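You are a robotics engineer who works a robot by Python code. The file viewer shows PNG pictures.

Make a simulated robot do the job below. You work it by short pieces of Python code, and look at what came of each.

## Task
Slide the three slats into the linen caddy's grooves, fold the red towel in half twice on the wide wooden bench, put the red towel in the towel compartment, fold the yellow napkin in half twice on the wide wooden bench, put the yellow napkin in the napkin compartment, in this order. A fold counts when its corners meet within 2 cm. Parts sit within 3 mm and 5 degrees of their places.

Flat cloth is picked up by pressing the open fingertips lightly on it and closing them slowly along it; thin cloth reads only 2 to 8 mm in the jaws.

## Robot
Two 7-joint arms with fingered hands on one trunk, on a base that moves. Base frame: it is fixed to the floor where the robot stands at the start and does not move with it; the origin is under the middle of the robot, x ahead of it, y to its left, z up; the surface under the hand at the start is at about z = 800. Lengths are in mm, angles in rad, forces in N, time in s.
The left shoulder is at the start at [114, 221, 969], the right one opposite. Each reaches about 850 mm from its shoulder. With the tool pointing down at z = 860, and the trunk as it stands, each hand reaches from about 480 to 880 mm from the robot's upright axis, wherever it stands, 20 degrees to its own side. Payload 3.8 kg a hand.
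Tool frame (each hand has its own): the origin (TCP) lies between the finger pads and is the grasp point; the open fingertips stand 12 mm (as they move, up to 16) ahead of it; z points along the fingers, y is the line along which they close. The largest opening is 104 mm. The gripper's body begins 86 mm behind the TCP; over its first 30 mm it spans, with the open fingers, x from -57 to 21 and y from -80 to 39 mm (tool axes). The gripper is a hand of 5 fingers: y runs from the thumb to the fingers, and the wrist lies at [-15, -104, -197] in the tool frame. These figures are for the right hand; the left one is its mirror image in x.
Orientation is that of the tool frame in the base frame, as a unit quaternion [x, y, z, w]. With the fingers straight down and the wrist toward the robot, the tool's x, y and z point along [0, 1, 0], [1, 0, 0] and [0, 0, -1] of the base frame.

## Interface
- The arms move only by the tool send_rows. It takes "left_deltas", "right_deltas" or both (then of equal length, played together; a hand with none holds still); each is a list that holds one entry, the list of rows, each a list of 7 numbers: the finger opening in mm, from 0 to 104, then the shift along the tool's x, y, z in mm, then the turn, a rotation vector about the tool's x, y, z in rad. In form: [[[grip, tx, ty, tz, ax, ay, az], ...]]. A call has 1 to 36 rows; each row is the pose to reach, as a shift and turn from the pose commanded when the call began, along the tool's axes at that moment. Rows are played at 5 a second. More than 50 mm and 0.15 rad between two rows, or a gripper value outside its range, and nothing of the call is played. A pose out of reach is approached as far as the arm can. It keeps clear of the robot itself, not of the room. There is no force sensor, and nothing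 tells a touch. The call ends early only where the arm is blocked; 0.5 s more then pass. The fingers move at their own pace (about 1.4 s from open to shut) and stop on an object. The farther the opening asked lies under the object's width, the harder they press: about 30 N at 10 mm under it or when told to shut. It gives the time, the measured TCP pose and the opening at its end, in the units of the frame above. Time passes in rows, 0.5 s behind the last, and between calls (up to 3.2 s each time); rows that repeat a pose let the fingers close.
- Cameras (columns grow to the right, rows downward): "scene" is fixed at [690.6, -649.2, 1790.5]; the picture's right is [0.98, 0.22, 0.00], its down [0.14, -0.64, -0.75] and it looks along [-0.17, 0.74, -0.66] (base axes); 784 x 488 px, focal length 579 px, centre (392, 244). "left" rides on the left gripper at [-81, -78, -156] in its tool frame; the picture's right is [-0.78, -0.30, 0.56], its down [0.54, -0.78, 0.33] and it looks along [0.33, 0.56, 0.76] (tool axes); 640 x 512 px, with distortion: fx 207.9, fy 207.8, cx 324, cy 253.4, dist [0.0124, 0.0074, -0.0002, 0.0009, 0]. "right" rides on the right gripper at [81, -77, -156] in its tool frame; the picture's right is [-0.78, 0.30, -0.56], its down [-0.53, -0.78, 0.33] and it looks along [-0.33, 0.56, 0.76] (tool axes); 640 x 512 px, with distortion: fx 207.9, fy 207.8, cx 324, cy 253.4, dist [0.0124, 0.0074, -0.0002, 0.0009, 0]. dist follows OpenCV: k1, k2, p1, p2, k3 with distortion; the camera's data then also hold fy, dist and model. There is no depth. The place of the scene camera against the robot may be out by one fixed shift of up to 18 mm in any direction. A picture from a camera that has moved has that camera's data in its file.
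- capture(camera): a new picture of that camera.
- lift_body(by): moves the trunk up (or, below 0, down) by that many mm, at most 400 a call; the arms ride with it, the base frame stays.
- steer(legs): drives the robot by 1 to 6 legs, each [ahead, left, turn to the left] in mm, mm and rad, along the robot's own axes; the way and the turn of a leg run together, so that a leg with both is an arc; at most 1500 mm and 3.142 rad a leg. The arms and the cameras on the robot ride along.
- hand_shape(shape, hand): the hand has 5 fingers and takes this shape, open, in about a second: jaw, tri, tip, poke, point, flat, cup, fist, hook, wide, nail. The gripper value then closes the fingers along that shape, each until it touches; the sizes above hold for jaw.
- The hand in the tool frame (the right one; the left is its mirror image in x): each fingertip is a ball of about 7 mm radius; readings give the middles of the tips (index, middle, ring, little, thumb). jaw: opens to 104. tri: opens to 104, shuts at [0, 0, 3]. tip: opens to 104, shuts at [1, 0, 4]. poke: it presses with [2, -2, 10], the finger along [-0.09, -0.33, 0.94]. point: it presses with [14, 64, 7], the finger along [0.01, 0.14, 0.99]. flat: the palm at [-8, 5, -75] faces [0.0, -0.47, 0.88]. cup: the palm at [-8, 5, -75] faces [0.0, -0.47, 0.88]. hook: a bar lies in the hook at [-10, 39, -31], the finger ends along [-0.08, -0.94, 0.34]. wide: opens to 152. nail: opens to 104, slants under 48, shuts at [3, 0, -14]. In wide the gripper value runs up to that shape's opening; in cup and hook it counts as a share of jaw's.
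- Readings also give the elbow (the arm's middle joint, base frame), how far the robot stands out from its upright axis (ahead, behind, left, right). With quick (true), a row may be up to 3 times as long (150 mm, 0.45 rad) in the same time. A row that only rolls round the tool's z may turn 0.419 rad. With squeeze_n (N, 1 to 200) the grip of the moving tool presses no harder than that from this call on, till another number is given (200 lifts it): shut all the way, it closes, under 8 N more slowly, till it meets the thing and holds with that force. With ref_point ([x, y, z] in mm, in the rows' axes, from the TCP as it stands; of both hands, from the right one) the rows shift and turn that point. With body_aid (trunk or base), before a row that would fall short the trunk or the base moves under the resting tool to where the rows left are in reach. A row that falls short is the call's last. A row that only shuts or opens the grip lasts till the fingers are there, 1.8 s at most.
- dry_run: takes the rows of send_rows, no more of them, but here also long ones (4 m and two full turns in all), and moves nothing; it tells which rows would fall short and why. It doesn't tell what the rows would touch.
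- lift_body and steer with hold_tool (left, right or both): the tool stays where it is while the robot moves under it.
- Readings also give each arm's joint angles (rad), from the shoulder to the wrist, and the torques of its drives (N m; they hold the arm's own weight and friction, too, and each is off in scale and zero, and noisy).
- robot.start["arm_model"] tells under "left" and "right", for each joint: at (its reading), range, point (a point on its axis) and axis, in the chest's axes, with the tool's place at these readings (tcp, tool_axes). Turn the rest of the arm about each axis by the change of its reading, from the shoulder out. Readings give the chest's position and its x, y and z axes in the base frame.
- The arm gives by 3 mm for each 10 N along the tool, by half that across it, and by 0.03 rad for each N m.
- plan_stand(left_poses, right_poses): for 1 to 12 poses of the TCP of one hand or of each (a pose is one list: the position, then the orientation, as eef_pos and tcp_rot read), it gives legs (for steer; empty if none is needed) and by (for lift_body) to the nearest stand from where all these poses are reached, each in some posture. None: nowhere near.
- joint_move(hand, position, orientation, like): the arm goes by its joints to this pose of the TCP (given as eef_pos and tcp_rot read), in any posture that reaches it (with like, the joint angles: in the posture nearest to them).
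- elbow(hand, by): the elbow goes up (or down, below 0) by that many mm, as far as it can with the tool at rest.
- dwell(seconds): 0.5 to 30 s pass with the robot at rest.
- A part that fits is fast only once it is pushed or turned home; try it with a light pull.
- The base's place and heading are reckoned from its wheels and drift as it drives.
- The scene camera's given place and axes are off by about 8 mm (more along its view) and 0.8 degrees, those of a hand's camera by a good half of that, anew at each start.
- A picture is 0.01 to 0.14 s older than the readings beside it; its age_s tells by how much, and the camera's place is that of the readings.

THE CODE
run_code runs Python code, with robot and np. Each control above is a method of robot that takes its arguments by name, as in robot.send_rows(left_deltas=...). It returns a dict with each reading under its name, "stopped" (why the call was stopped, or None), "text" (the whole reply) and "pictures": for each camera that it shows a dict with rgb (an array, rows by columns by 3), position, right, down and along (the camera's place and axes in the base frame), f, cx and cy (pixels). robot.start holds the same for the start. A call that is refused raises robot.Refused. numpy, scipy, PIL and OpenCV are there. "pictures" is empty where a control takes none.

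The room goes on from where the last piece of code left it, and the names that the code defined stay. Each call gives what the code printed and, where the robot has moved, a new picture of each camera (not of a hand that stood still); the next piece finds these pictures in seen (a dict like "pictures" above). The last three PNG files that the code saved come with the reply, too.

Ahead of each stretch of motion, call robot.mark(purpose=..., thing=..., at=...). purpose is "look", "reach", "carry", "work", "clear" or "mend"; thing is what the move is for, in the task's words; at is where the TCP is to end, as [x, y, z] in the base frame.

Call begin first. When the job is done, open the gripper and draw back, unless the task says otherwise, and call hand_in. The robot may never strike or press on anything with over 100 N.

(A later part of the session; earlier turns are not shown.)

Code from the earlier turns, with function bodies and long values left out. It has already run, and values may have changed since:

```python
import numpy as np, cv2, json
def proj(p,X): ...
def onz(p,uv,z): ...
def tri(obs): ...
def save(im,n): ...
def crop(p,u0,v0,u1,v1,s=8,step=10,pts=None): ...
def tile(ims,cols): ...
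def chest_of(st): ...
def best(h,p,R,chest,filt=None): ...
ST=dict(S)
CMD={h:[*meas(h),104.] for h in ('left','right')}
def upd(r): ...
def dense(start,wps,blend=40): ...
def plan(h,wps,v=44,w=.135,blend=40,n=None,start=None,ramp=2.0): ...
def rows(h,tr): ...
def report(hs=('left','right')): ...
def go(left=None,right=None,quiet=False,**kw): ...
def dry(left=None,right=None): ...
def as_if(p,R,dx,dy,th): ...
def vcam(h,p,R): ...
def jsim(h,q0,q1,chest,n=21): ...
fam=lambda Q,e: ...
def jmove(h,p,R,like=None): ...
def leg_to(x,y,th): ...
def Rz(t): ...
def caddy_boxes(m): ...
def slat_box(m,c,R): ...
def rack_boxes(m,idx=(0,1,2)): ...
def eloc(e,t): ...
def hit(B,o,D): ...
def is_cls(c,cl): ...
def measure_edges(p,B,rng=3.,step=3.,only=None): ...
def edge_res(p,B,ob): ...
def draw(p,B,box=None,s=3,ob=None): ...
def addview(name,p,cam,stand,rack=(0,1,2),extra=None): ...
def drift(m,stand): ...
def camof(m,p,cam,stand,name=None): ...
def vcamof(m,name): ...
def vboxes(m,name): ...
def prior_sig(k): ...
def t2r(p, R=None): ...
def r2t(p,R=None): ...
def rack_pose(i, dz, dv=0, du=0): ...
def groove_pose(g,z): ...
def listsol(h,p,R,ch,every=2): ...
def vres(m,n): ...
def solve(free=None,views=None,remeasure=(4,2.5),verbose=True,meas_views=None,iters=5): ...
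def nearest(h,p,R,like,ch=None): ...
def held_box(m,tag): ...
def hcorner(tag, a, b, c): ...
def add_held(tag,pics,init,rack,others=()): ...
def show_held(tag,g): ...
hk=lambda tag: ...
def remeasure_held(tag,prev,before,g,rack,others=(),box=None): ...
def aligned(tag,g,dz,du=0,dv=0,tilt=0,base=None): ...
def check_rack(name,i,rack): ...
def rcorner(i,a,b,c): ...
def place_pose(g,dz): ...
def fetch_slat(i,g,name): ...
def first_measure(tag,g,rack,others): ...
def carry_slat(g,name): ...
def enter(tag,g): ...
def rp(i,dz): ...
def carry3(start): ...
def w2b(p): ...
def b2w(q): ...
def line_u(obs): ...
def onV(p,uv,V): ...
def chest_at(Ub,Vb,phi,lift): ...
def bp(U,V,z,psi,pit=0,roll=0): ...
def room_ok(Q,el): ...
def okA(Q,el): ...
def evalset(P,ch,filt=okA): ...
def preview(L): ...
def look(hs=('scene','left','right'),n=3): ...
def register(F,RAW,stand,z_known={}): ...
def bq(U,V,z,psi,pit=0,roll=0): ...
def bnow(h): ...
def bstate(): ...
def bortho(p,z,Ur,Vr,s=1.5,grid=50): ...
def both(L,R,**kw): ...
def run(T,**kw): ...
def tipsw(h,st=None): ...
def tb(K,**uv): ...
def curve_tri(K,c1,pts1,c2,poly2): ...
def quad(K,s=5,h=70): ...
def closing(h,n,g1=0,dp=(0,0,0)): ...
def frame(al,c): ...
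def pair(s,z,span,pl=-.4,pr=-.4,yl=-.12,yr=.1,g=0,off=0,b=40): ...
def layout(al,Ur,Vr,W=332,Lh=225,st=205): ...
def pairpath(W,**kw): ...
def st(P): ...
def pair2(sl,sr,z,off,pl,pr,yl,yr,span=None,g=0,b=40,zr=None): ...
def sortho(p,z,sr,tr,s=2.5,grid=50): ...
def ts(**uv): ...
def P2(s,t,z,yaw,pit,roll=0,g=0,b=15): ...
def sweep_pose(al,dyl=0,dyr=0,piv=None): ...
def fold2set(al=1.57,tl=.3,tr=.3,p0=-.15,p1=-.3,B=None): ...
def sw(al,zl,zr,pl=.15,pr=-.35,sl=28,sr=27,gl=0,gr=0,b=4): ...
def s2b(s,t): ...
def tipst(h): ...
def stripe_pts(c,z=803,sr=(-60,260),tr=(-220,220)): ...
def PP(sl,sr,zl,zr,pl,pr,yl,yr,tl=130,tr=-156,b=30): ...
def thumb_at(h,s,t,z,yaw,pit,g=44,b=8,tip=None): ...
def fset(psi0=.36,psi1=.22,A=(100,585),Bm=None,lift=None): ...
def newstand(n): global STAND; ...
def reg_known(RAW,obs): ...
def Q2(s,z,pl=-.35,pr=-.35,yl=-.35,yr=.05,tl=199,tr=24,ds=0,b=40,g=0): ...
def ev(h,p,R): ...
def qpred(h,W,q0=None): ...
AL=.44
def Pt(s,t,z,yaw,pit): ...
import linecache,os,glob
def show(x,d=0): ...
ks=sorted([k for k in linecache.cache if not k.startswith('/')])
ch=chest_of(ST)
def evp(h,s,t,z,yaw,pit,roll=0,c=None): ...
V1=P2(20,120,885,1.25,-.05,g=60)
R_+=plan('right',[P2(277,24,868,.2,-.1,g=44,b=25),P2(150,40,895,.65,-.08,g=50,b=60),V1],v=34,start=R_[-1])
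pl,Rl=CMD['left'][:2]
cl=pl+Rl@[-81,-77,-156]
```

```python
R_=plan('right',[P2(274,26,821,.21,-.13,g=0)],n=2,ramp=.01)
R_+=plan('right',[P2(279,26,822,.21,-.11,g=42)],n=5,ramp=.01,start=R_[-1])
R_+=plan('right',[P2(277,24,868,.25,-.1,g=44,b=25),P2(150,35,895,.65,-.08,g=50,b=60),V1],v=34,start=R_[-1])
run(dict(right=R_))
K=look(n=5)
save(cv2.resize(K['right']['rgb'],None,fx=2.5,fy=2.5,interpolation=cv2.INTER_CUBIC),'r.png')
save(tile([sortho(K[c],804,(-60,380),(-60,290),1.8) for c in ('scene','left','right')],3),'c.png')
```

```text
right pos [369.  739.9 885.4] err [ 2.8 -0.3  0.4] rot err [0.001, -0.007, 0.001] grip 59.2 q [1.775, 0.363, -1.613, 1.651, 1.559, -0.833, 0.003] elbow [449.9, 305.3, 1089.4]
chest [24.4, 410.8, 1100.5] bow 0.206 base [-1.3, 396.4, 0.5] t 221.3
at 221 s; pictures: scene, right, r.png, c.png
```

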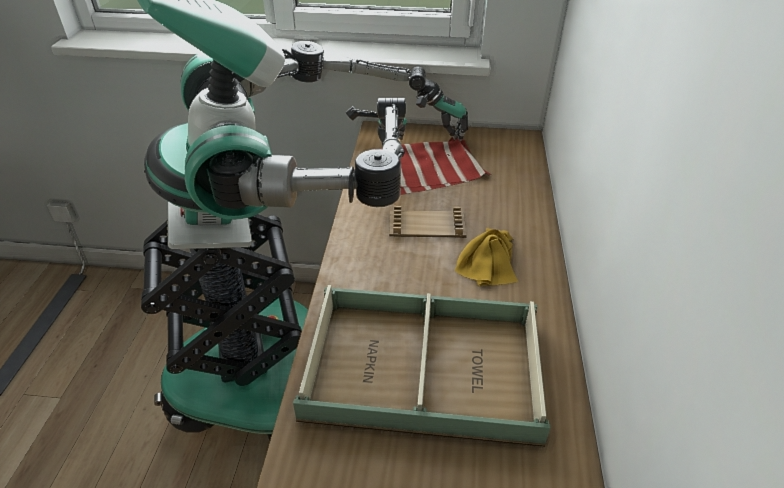

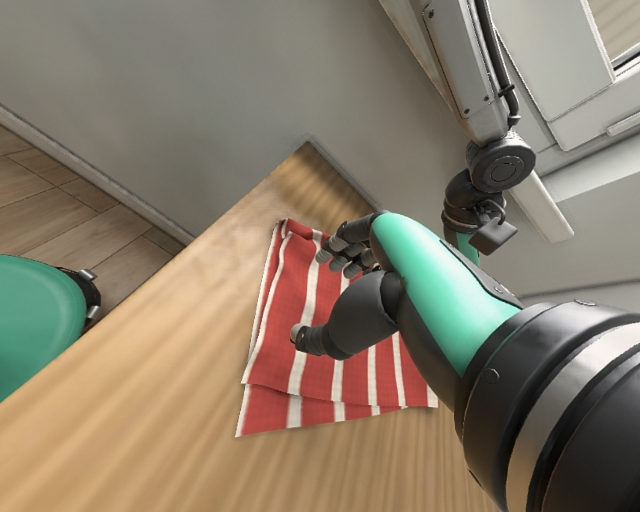

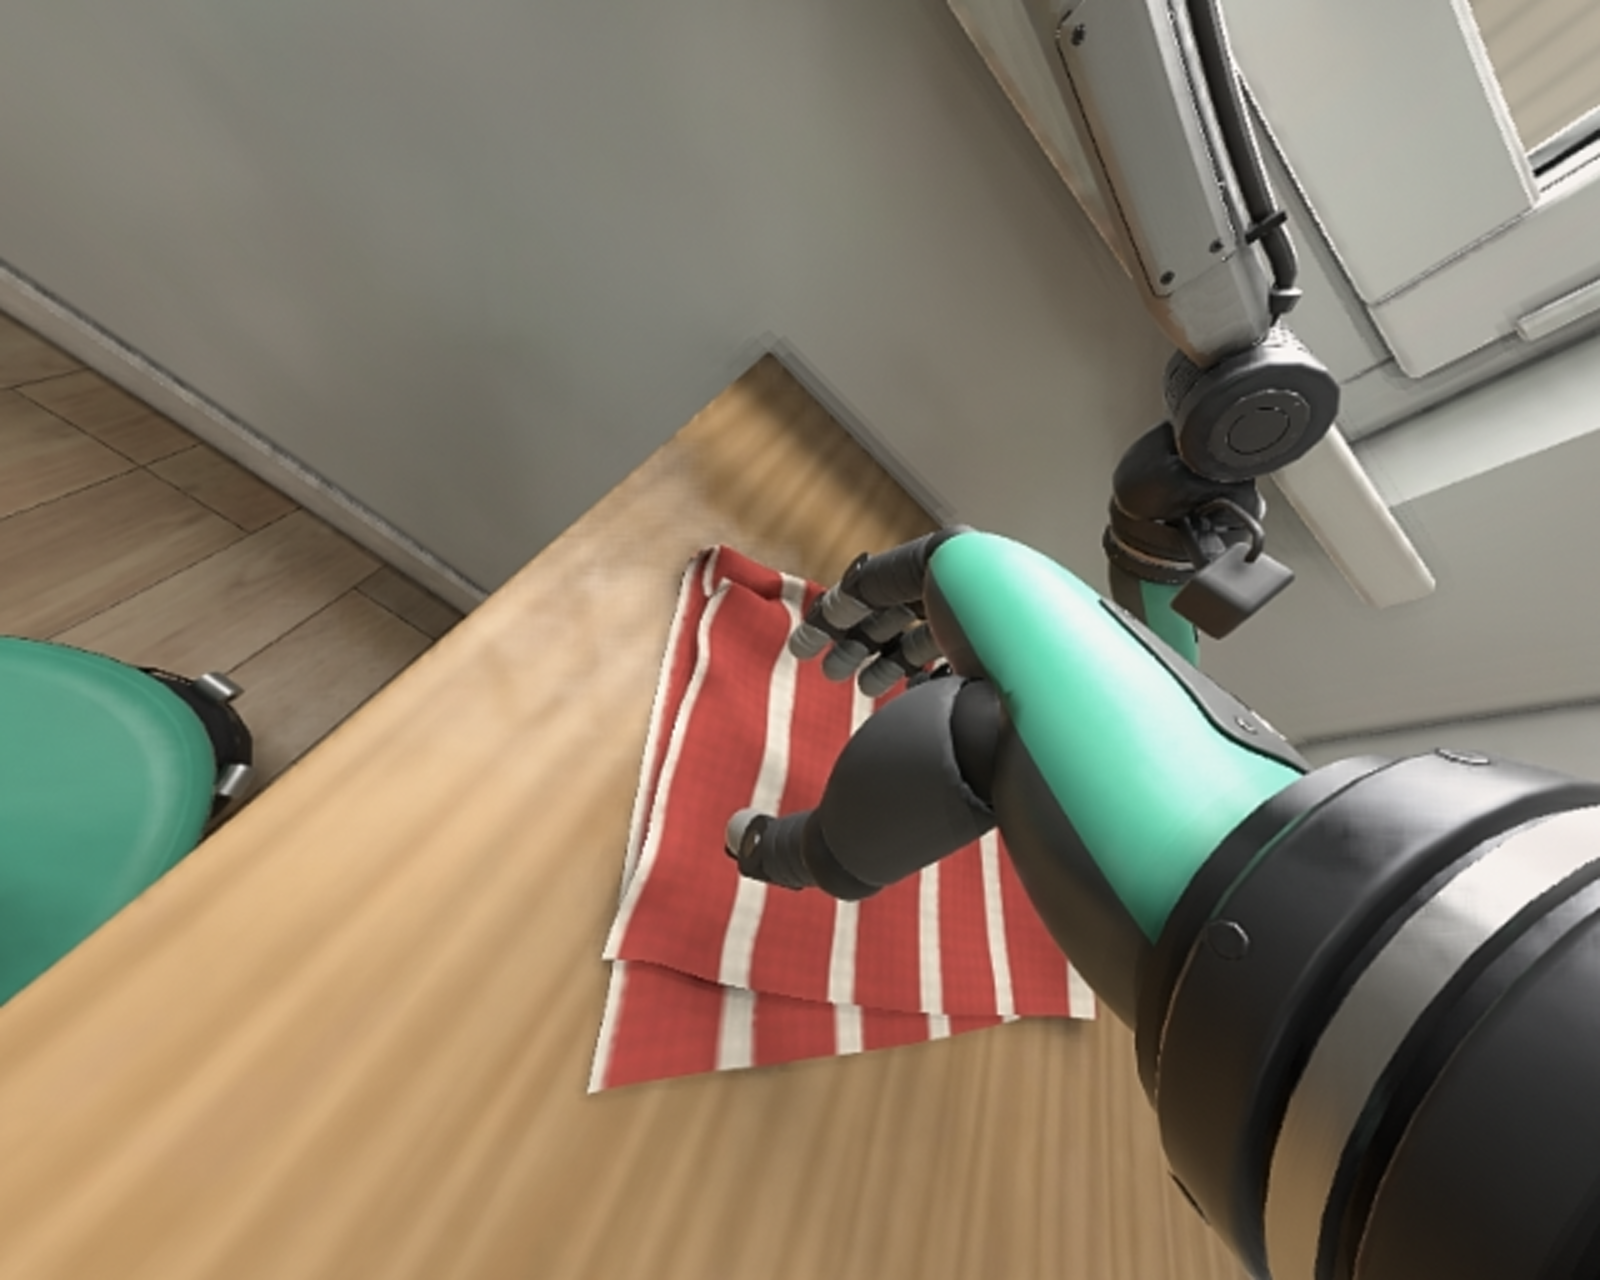

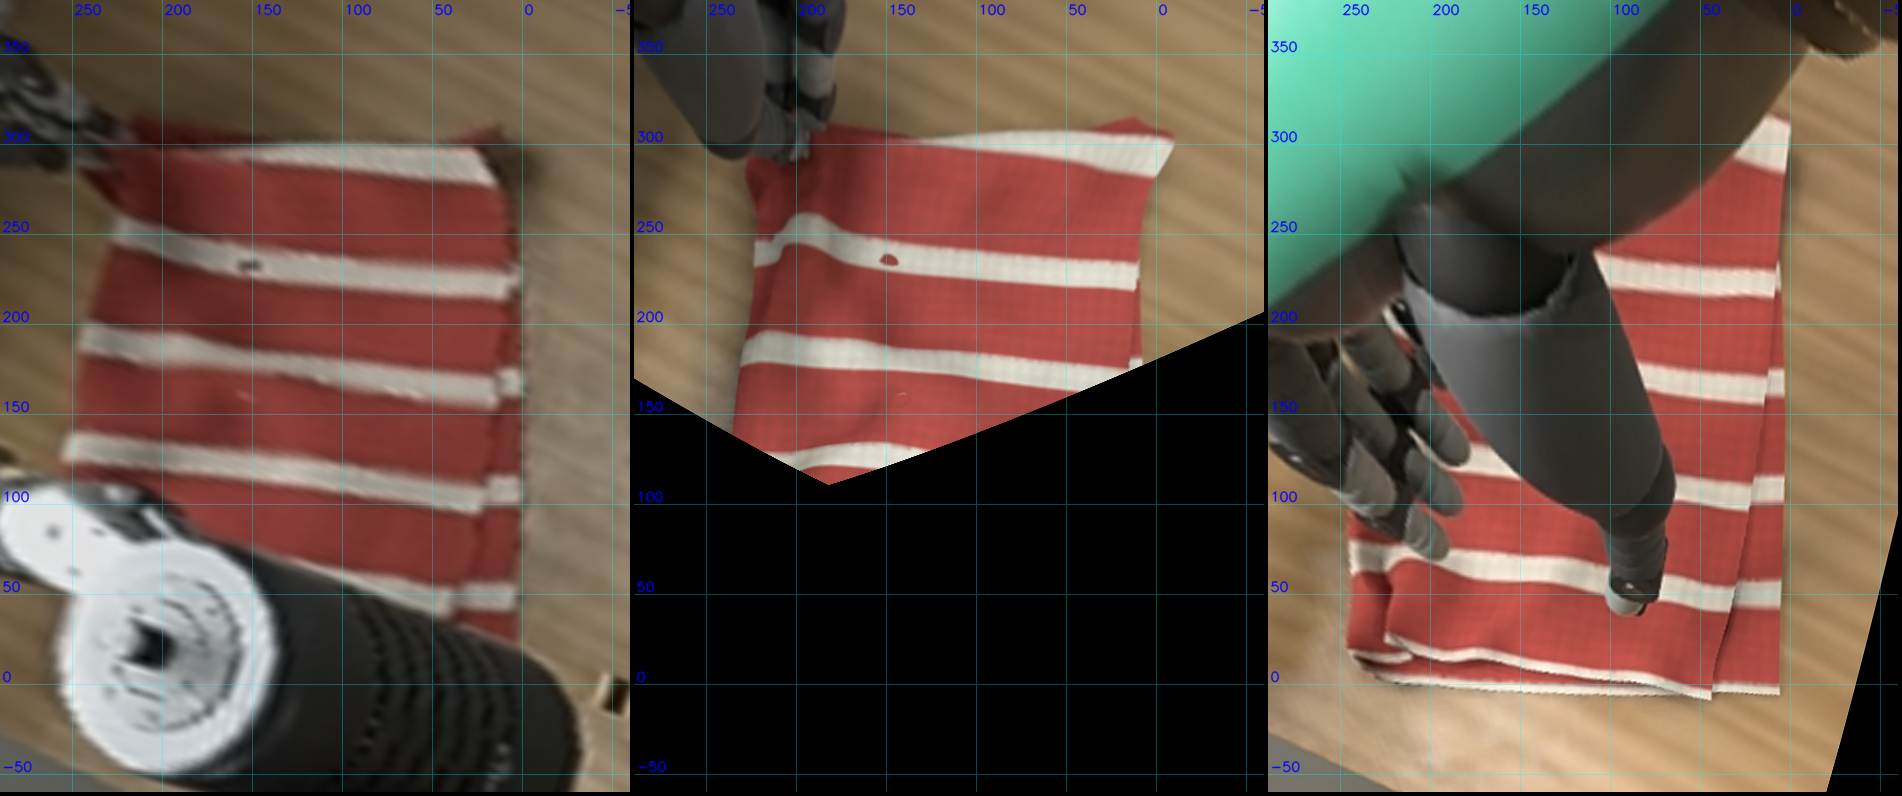

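```python
K=look(n=10)
save(crop(K['right'],255,205,335,285,14,10),'r.png')
save(tile([crop(K['left'],380,100,540,220,6,20),crop(K['scene'],455,135,505,190,14,10)],2),'l.png')
save(crop(K['right'],220,270,340,450,6,20),'s.png')
```

```text
at 221 s; pictures: r.png, l.png, s.png
```

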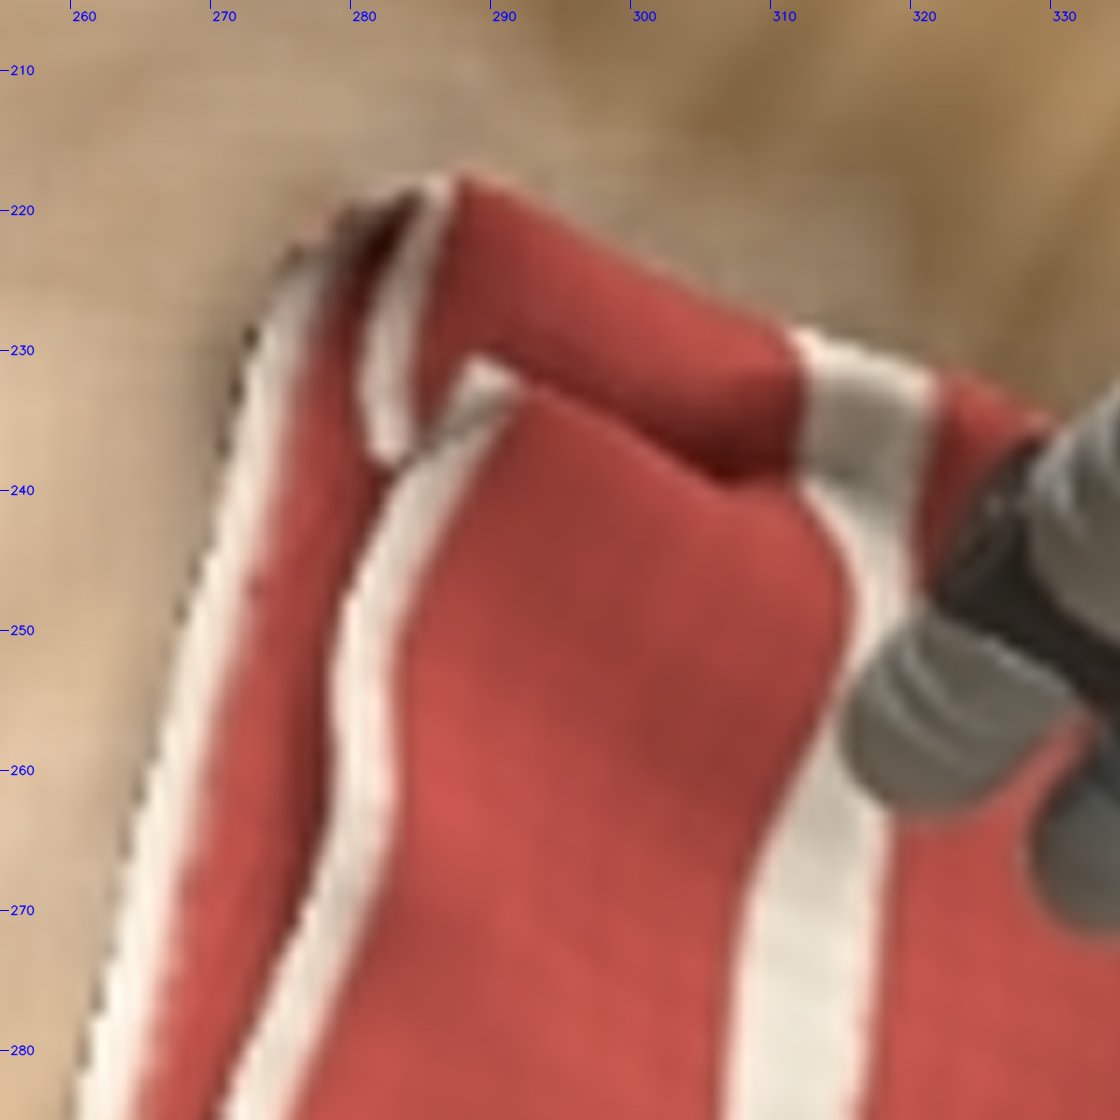

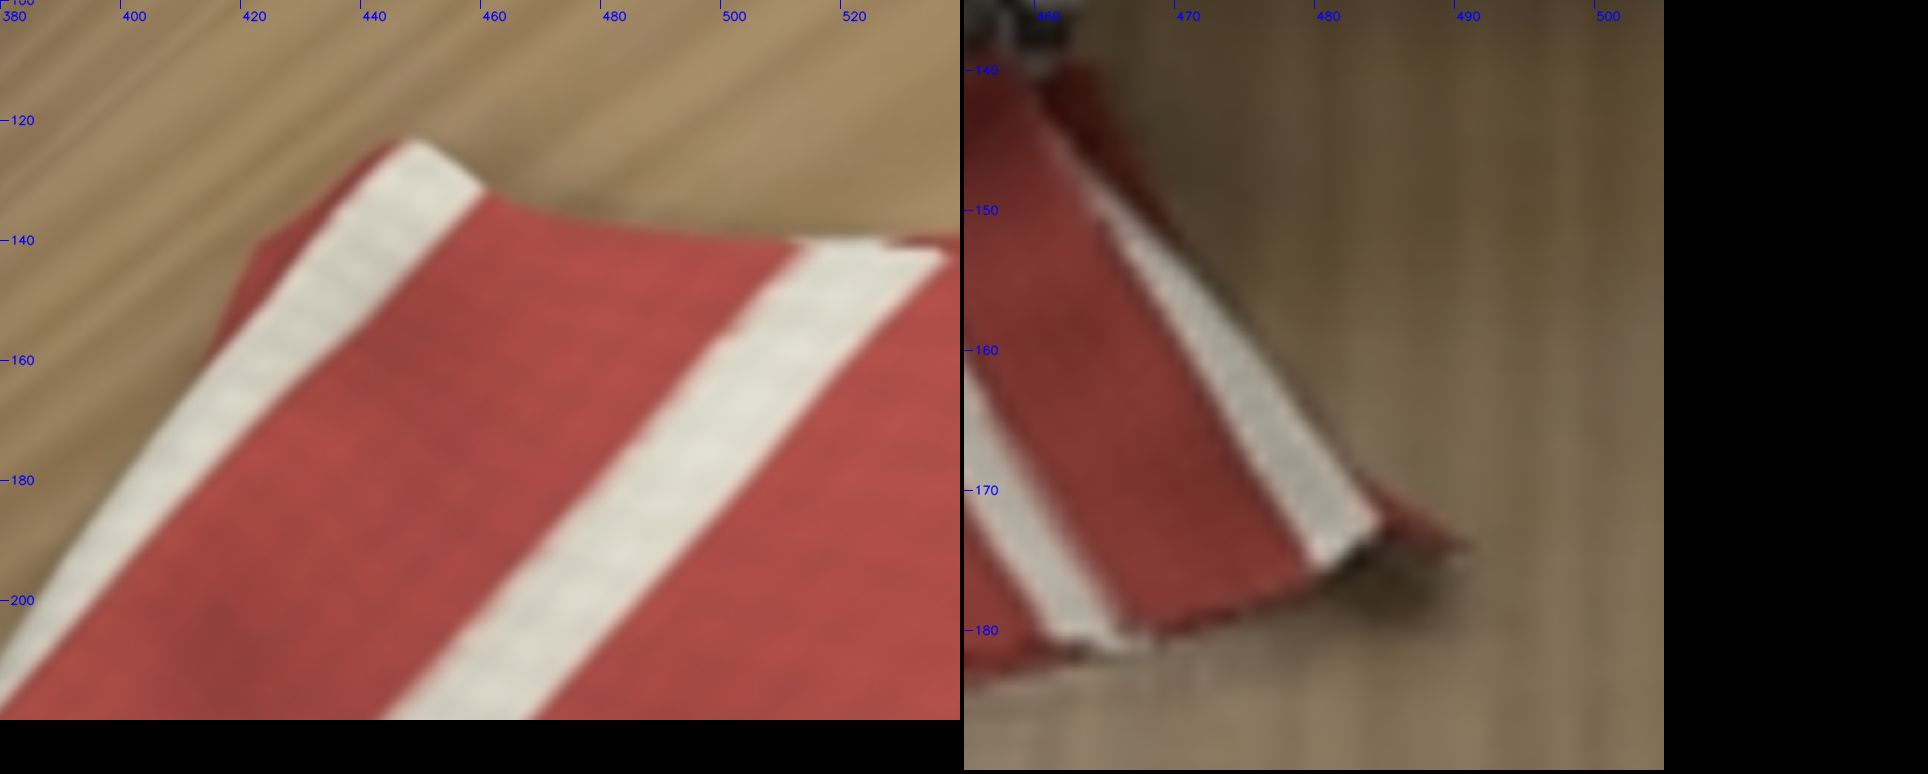

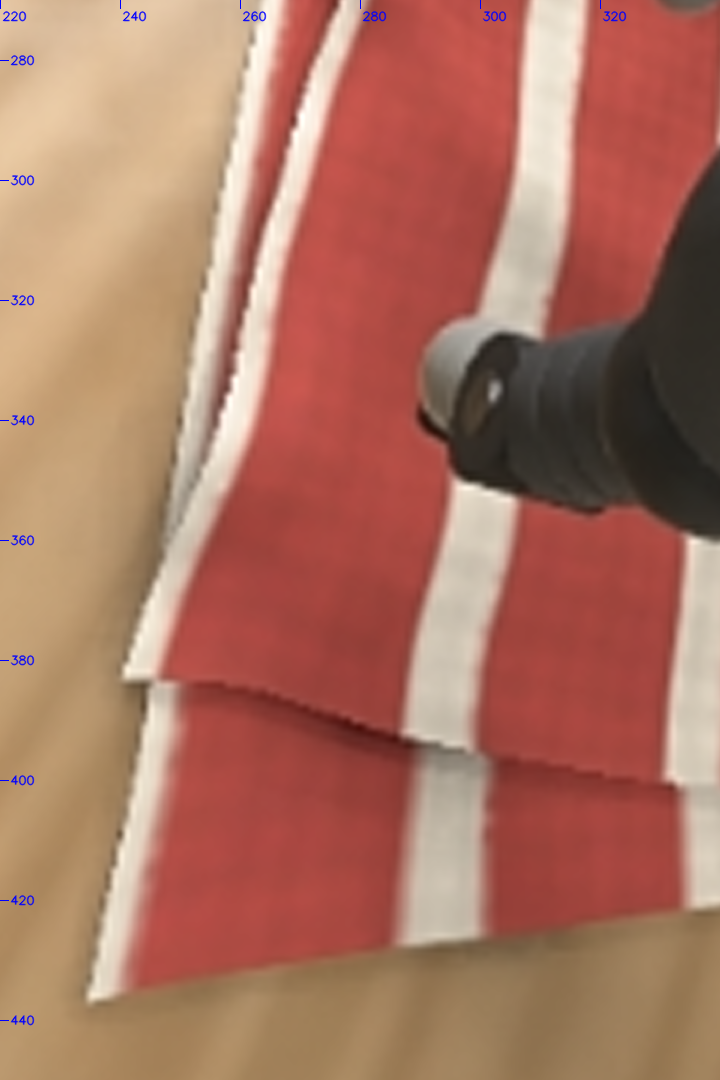

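```python
Kp=dict(K)
G=P2(25,195,852,1.57,0,g=60)
robot.mark(purpose='mend',thing='red towel',at=[float(x) for x in P2(25,195,812,1.57,0)[0]])
run(dict(right=plan('right',[G],v=26,w=.1)))
K=look(n=8)
u=proj(K['right'],b2w([*s2b(10,215),812])).astype(int);print(u)
save(crop(K['right'],u[0]-45,u[1]-45,u[0]+55,u[1]+55,11,10),'r.png')
print(ST['right_fingertips'],st(w2b(tipsw('right'))).tolist())
```

```text
right pos [333.4 807.2 852.1] err [1.5 0.1 0.1] rot err [0.004, -0.001, 0.003] grip 59.2 q [1.67, 0.024, -1.557, 1.208, 1.772, -0.96, -0.524] elbow [408.2, 395.6, 1063.3]
chest [24.5, 410.7, 1100.0] bow 0.206 base [-1.3, 396.4, 0.5] t 223.0
[292 273]
[[6.0, 37.1, 3.9], [-10.9, 37.2, 4.1], [-28.1, 38.2, -0.1], [-42.0, 40.5, -11.6], [-0.3, -38.1, 2.7]] [[20.3, 231.4, 848.3], [37.2, 231.5, 848.2], [54.4, 232.6, 852.4], [68.2, 234.8, 864.0], [26.7, 156.2, 849.3]]
at 223 s; pictures: scene, right, r.png
```

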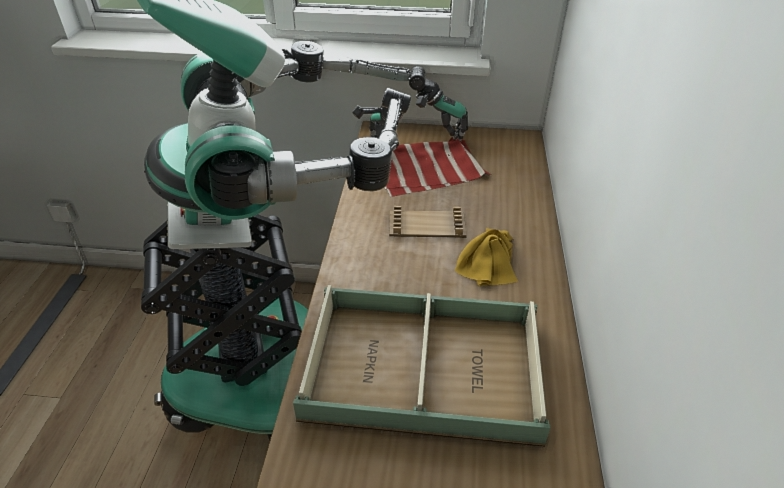

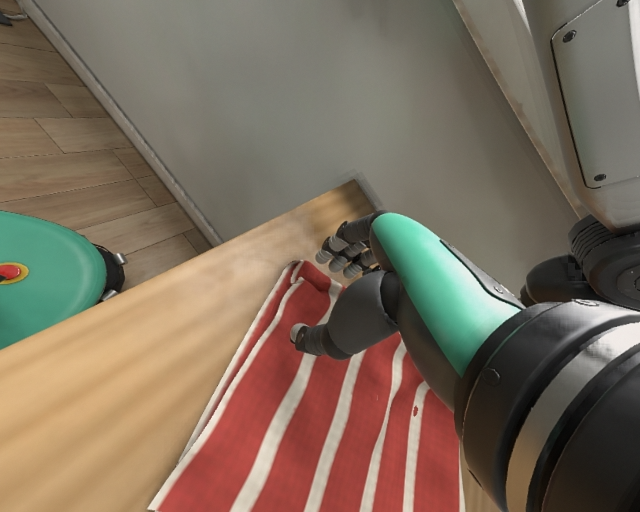

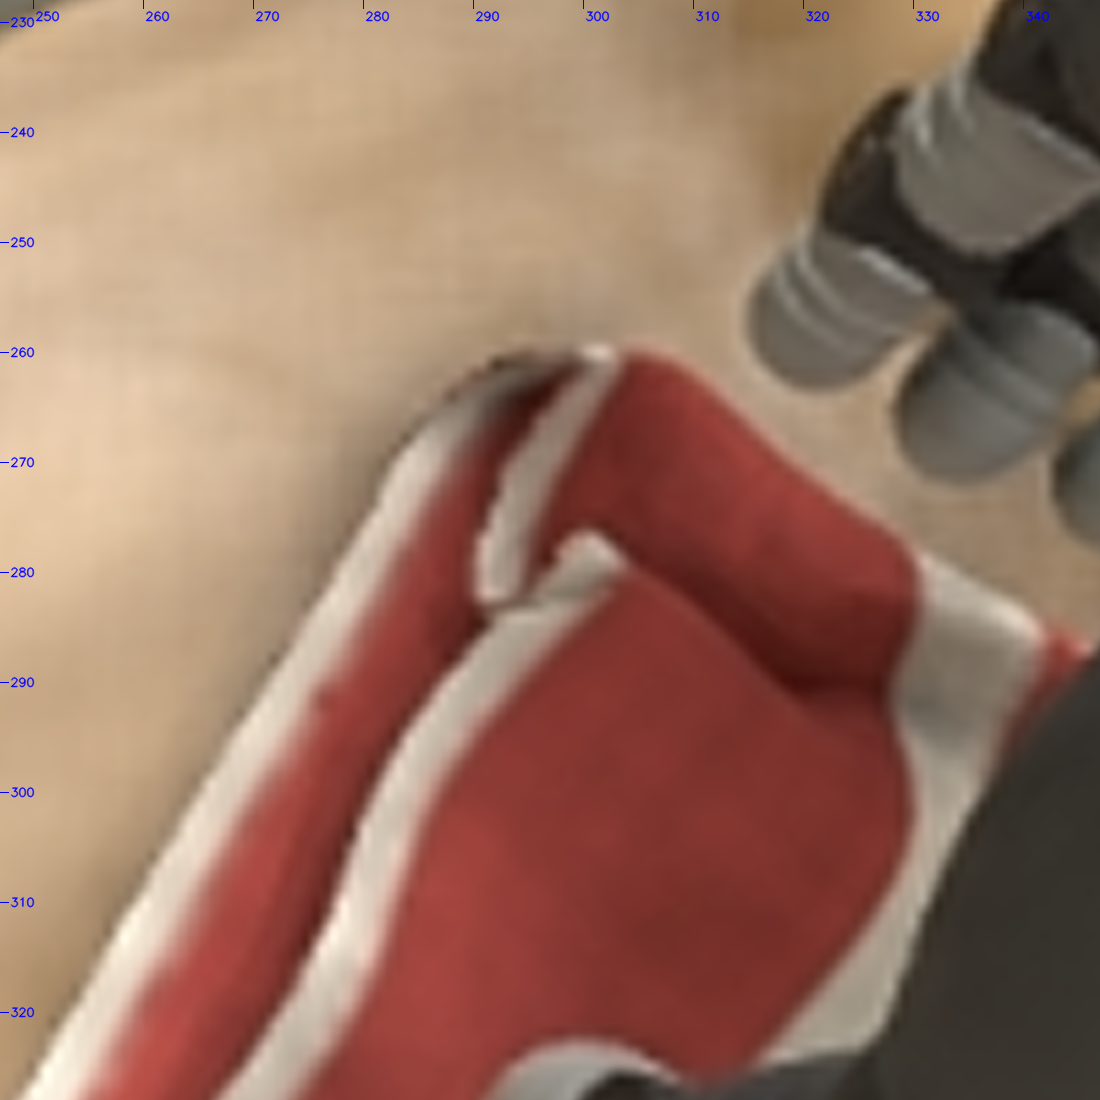

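```python
def t2(a,b,A=None,B=None):
    X,e=tri([((A or Kp['right']),a),((B or K['right']),b)]);return st(w2b(X)).tolist(),float(np.abs(e).max().round(1))
print('spine top',t2((286,218),(301.5,260)))
print('valley',t2((282.5,238),(291.5,283)))
print('peak',t2((289.3,230.7),(300,276.5)))
print('spot',t2((273.4,247),(276.5,291.5)))
print('stripe spine',t2((311.5,228.5),(330,278)),t2((322,232),(342,285)))
print('stripe valley',t2((312,239),(328,290)))
print('tuck end',t2((306.5,239.5),(320,291)))
print('top corner',t2((240.3,383),(148,508)))
for uv in ((283,267),(287,263),(293,260.5)): print(st(w2b(onz(K['right'],uv,802))))
save(crop(K['right'],130,280,370,512,5,20),'r.png')
```

```text
spine top ([6.2, 223.1, 831.1], 0.2)
valley ([12.0, 203.8, 813.9], 0.3)
peak ([11.7, 205.7, 832.1], 0.1)
spot ([3.3, 190.1, 808.5], 0.2)
stripe spine ([47.8, 227.4, 824.9], 0.2) ([65.5, 228.2, 825.2], 0.3)
stripe valley ([58.6, 221.5, 809.7], 0.2)
tuck end ([42.4, 208.6, 822.5], 0.1)
top corner ([-8.0, 43.9, 803.5], 0.7)
[ -0.1 220.2 802. ]
[  1.9 227.  802. ]
[  7.  233.9 802. ]
at 223 s; pictures: r.png
```

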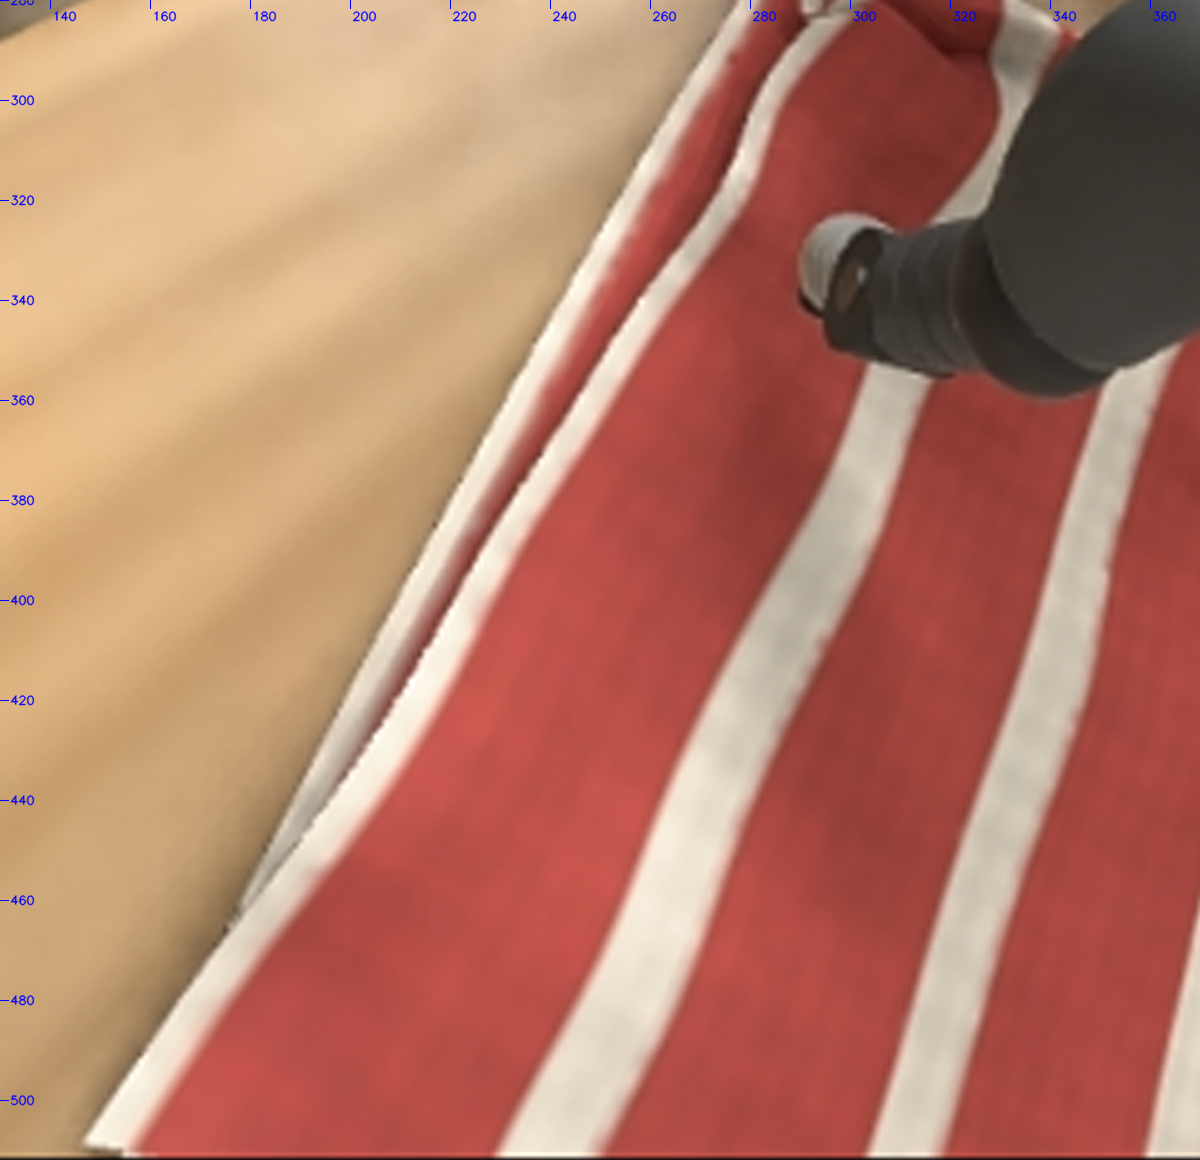

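```python
r=upd(robot.hand_shape(shape='tip',hand='right'));CMD['right'][2]=104
print(ST['right_fingertips'],ST['right_grip_width'])
K=look(n=8)
save(tile([sortho(K['right'],z,(-40,110),(0,260),4,grid=20) for z in (802.5,)]+[sortho(Kp['right'],802.5,(-40,110),(0,260),4,grid=20)],1),'o.png')
```

```text
[[0.7, 58.2, 3.5], [-8.1, -4.1, -45.7], [-24.9, -8.2, -49.6], [-37.1, -8.6, -56.2], [0.5, -59.4, 2.1]] 98.5
at 224 s; pictures: scene, right, o.png
```

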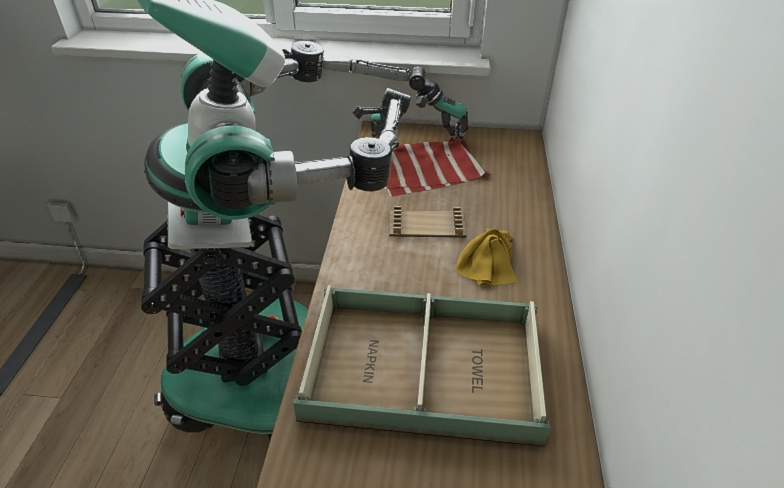

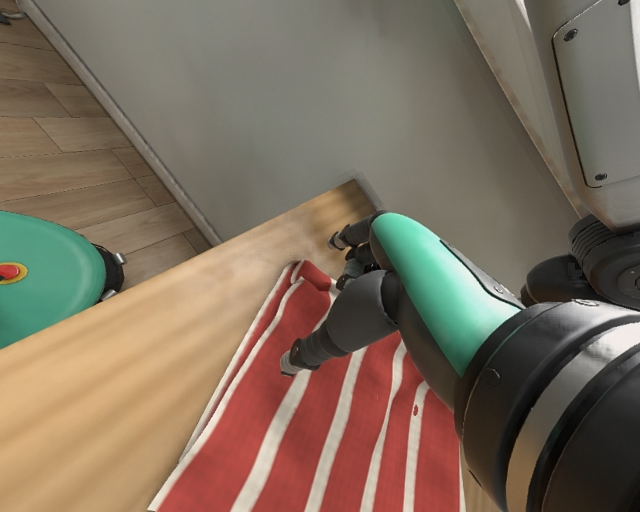

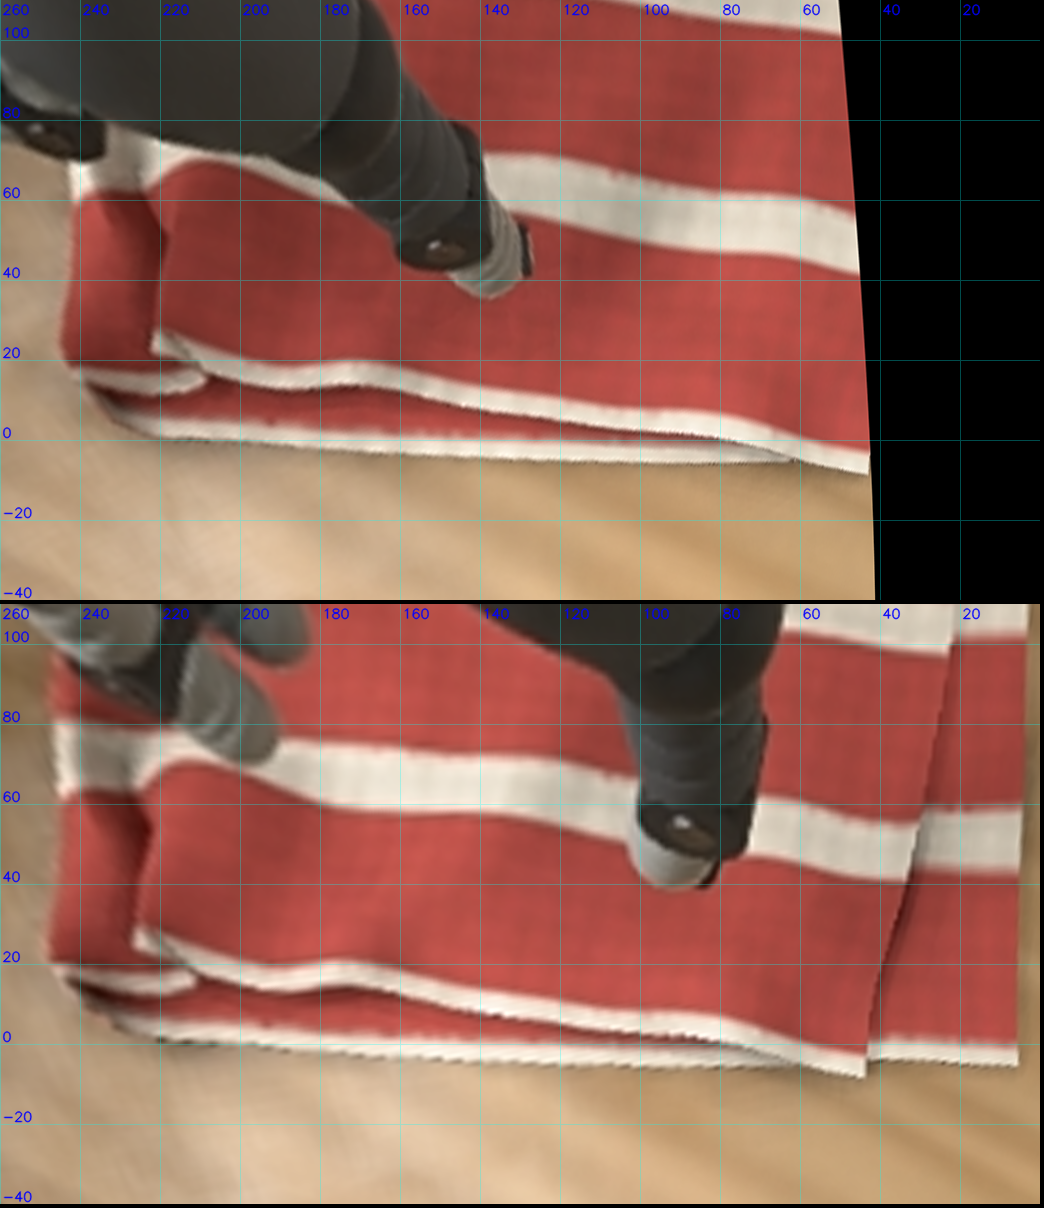

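```python
YW=1.74
def idx_at(s,t,z,yaw,pit,g,roll=0,h='right',b=8):
    p,R=bq(*s2b(s,t),z,AL+yaw,pit,roll);return (p-R@np.array([0.7,g/2+7.3,3.8]),R,g,b)
G=idx_at(0,160,821,YW,0,60)
robot.mark(purpose='mend',thing='red towel',at=[float(x) for x in idx_at(0,160,808,YW,0,60)[0]])
R_=plan('right',[idx_at(0,160,838,YW,0,60,b=15),G],v=18,w=.08)
run(dict(right=R_))
K=look(('right',),n=8)
tp=tipsw('right');print(ST['right_fingertips'],st(w2b(tp)).tolist())
d=tp[[0,4]].copy();d[:,2]=802.5
save(crop(K['right'],250,220,380,380,7,20,pts=proj(K['right'],np.r_[d,tp[[0,4]]])),'r.png')
```

```text
right pos [356.2 736.3 825.9] err [ 2.9 -0.1  1.1] rot err [0.004, 0.001, -0.002] grip 51.3 q [1.599, 0.244, -1.543, 1.407, 1.82, -1.009, -0.742] elbow [436.6, 336.5, 1039.1]
chest [24.5, 410.7, 1099.9] bow 0.206 base [-1.3, 396.4, 0.5] t 225.8
[[-0.1, 30.9, 3.7], [-9.3, -3.8, -48.8], [-25.5, -7.5, -55.9], [-36.2, -8.3, -62.9], [0.5, -32.0, 3.9]] [[4.4, 152.3, 822.3], [19.2, 119.4, 874.7], [35.8, 118.4, 881.8], [46.5, 119.3, 888.8], [14.3, 90.1, 821.9]]
at 226 s; pictures: scene, right, r.png
```

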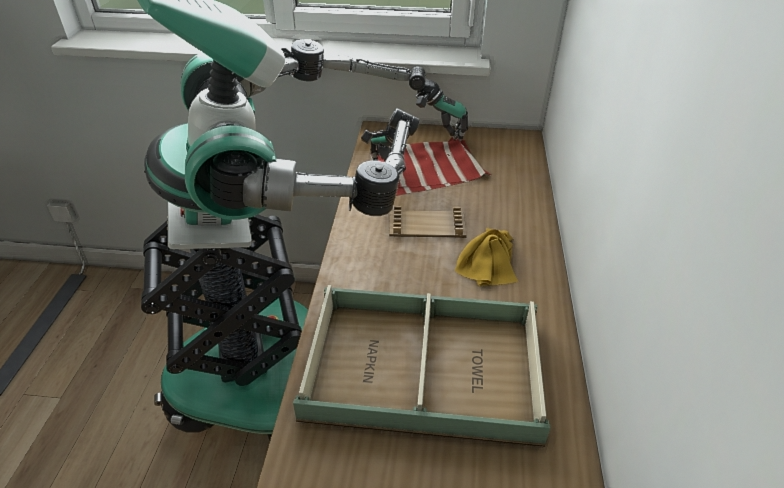

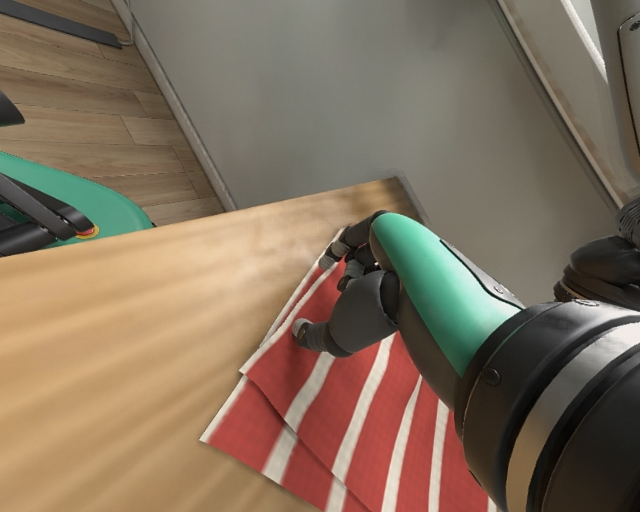

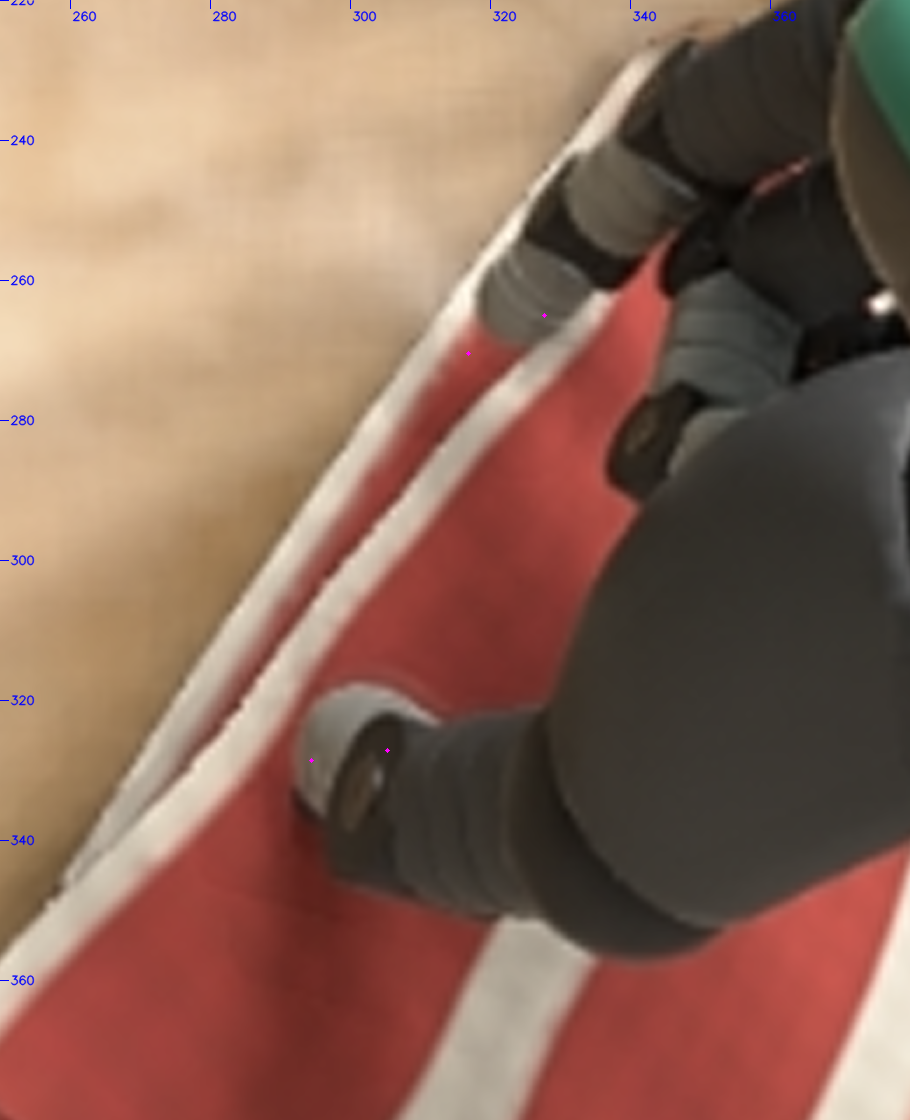

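```python
def spread_pose(s,t,zi,zt,yaw,g):
    f=(g-60)/44;ti=np.array([.3,30.9+27.3*f,3.7-.2*f]);tt=np.array([.5,-32-27.4*f,3.9-1.8*f**2])
    pit=((zt-zi)-(ti[2]-tt[2]))/(ti[1]-tt[1])
    p,R=bq(*s2b(s,t),zi,AL+yaw,pit);return (p-R@ti,R,g)
S0=(-2,154)
G=spread_pose(*S0,807.5,810,YW,60);print(st(w2b(r2t(G[0]+G[1]@[.5,-32,3.9]))))
R_=plan('right',[(*G,5)],n=4,ramp=1.2)
go(right=R_)
print(ST['right_fingertips'],st(w2b(tipsw('right')))[[0,4]].tolist())
K=look(('right',),n=4)
save(crop(K['right'],180,190,400,460,4,20),'r.png')
```

```text
[  8.4  92.  810. ]
right pos [350.6 734.8 813.2] err [ 0.6 -0.2  0.7] rot err [0.006, 0.003, -0.004] grip 59.1 q [1.6, 0.223, -1.569, 1.401, 1.787, -1.014, -0.71] elbow [432.7, 342.9, 1043.4]
chest [24.6, 410.6, 1099.9] bow 0.206 base [-1.3, 396.4, 0.5] t 227.1
[[-0.4, 38.0, 4.2], [-8.9, -3.9, -46.4], [-25.7, -7.3, -55.0], [-36.1, -7.9, -61.4], [0.4, -38.3, 2.1]] [[-1.9, 160.7, 807.6], [9.8, 85.5, 812.5]]
at 227 s; pictures: scene, right, r.png
```

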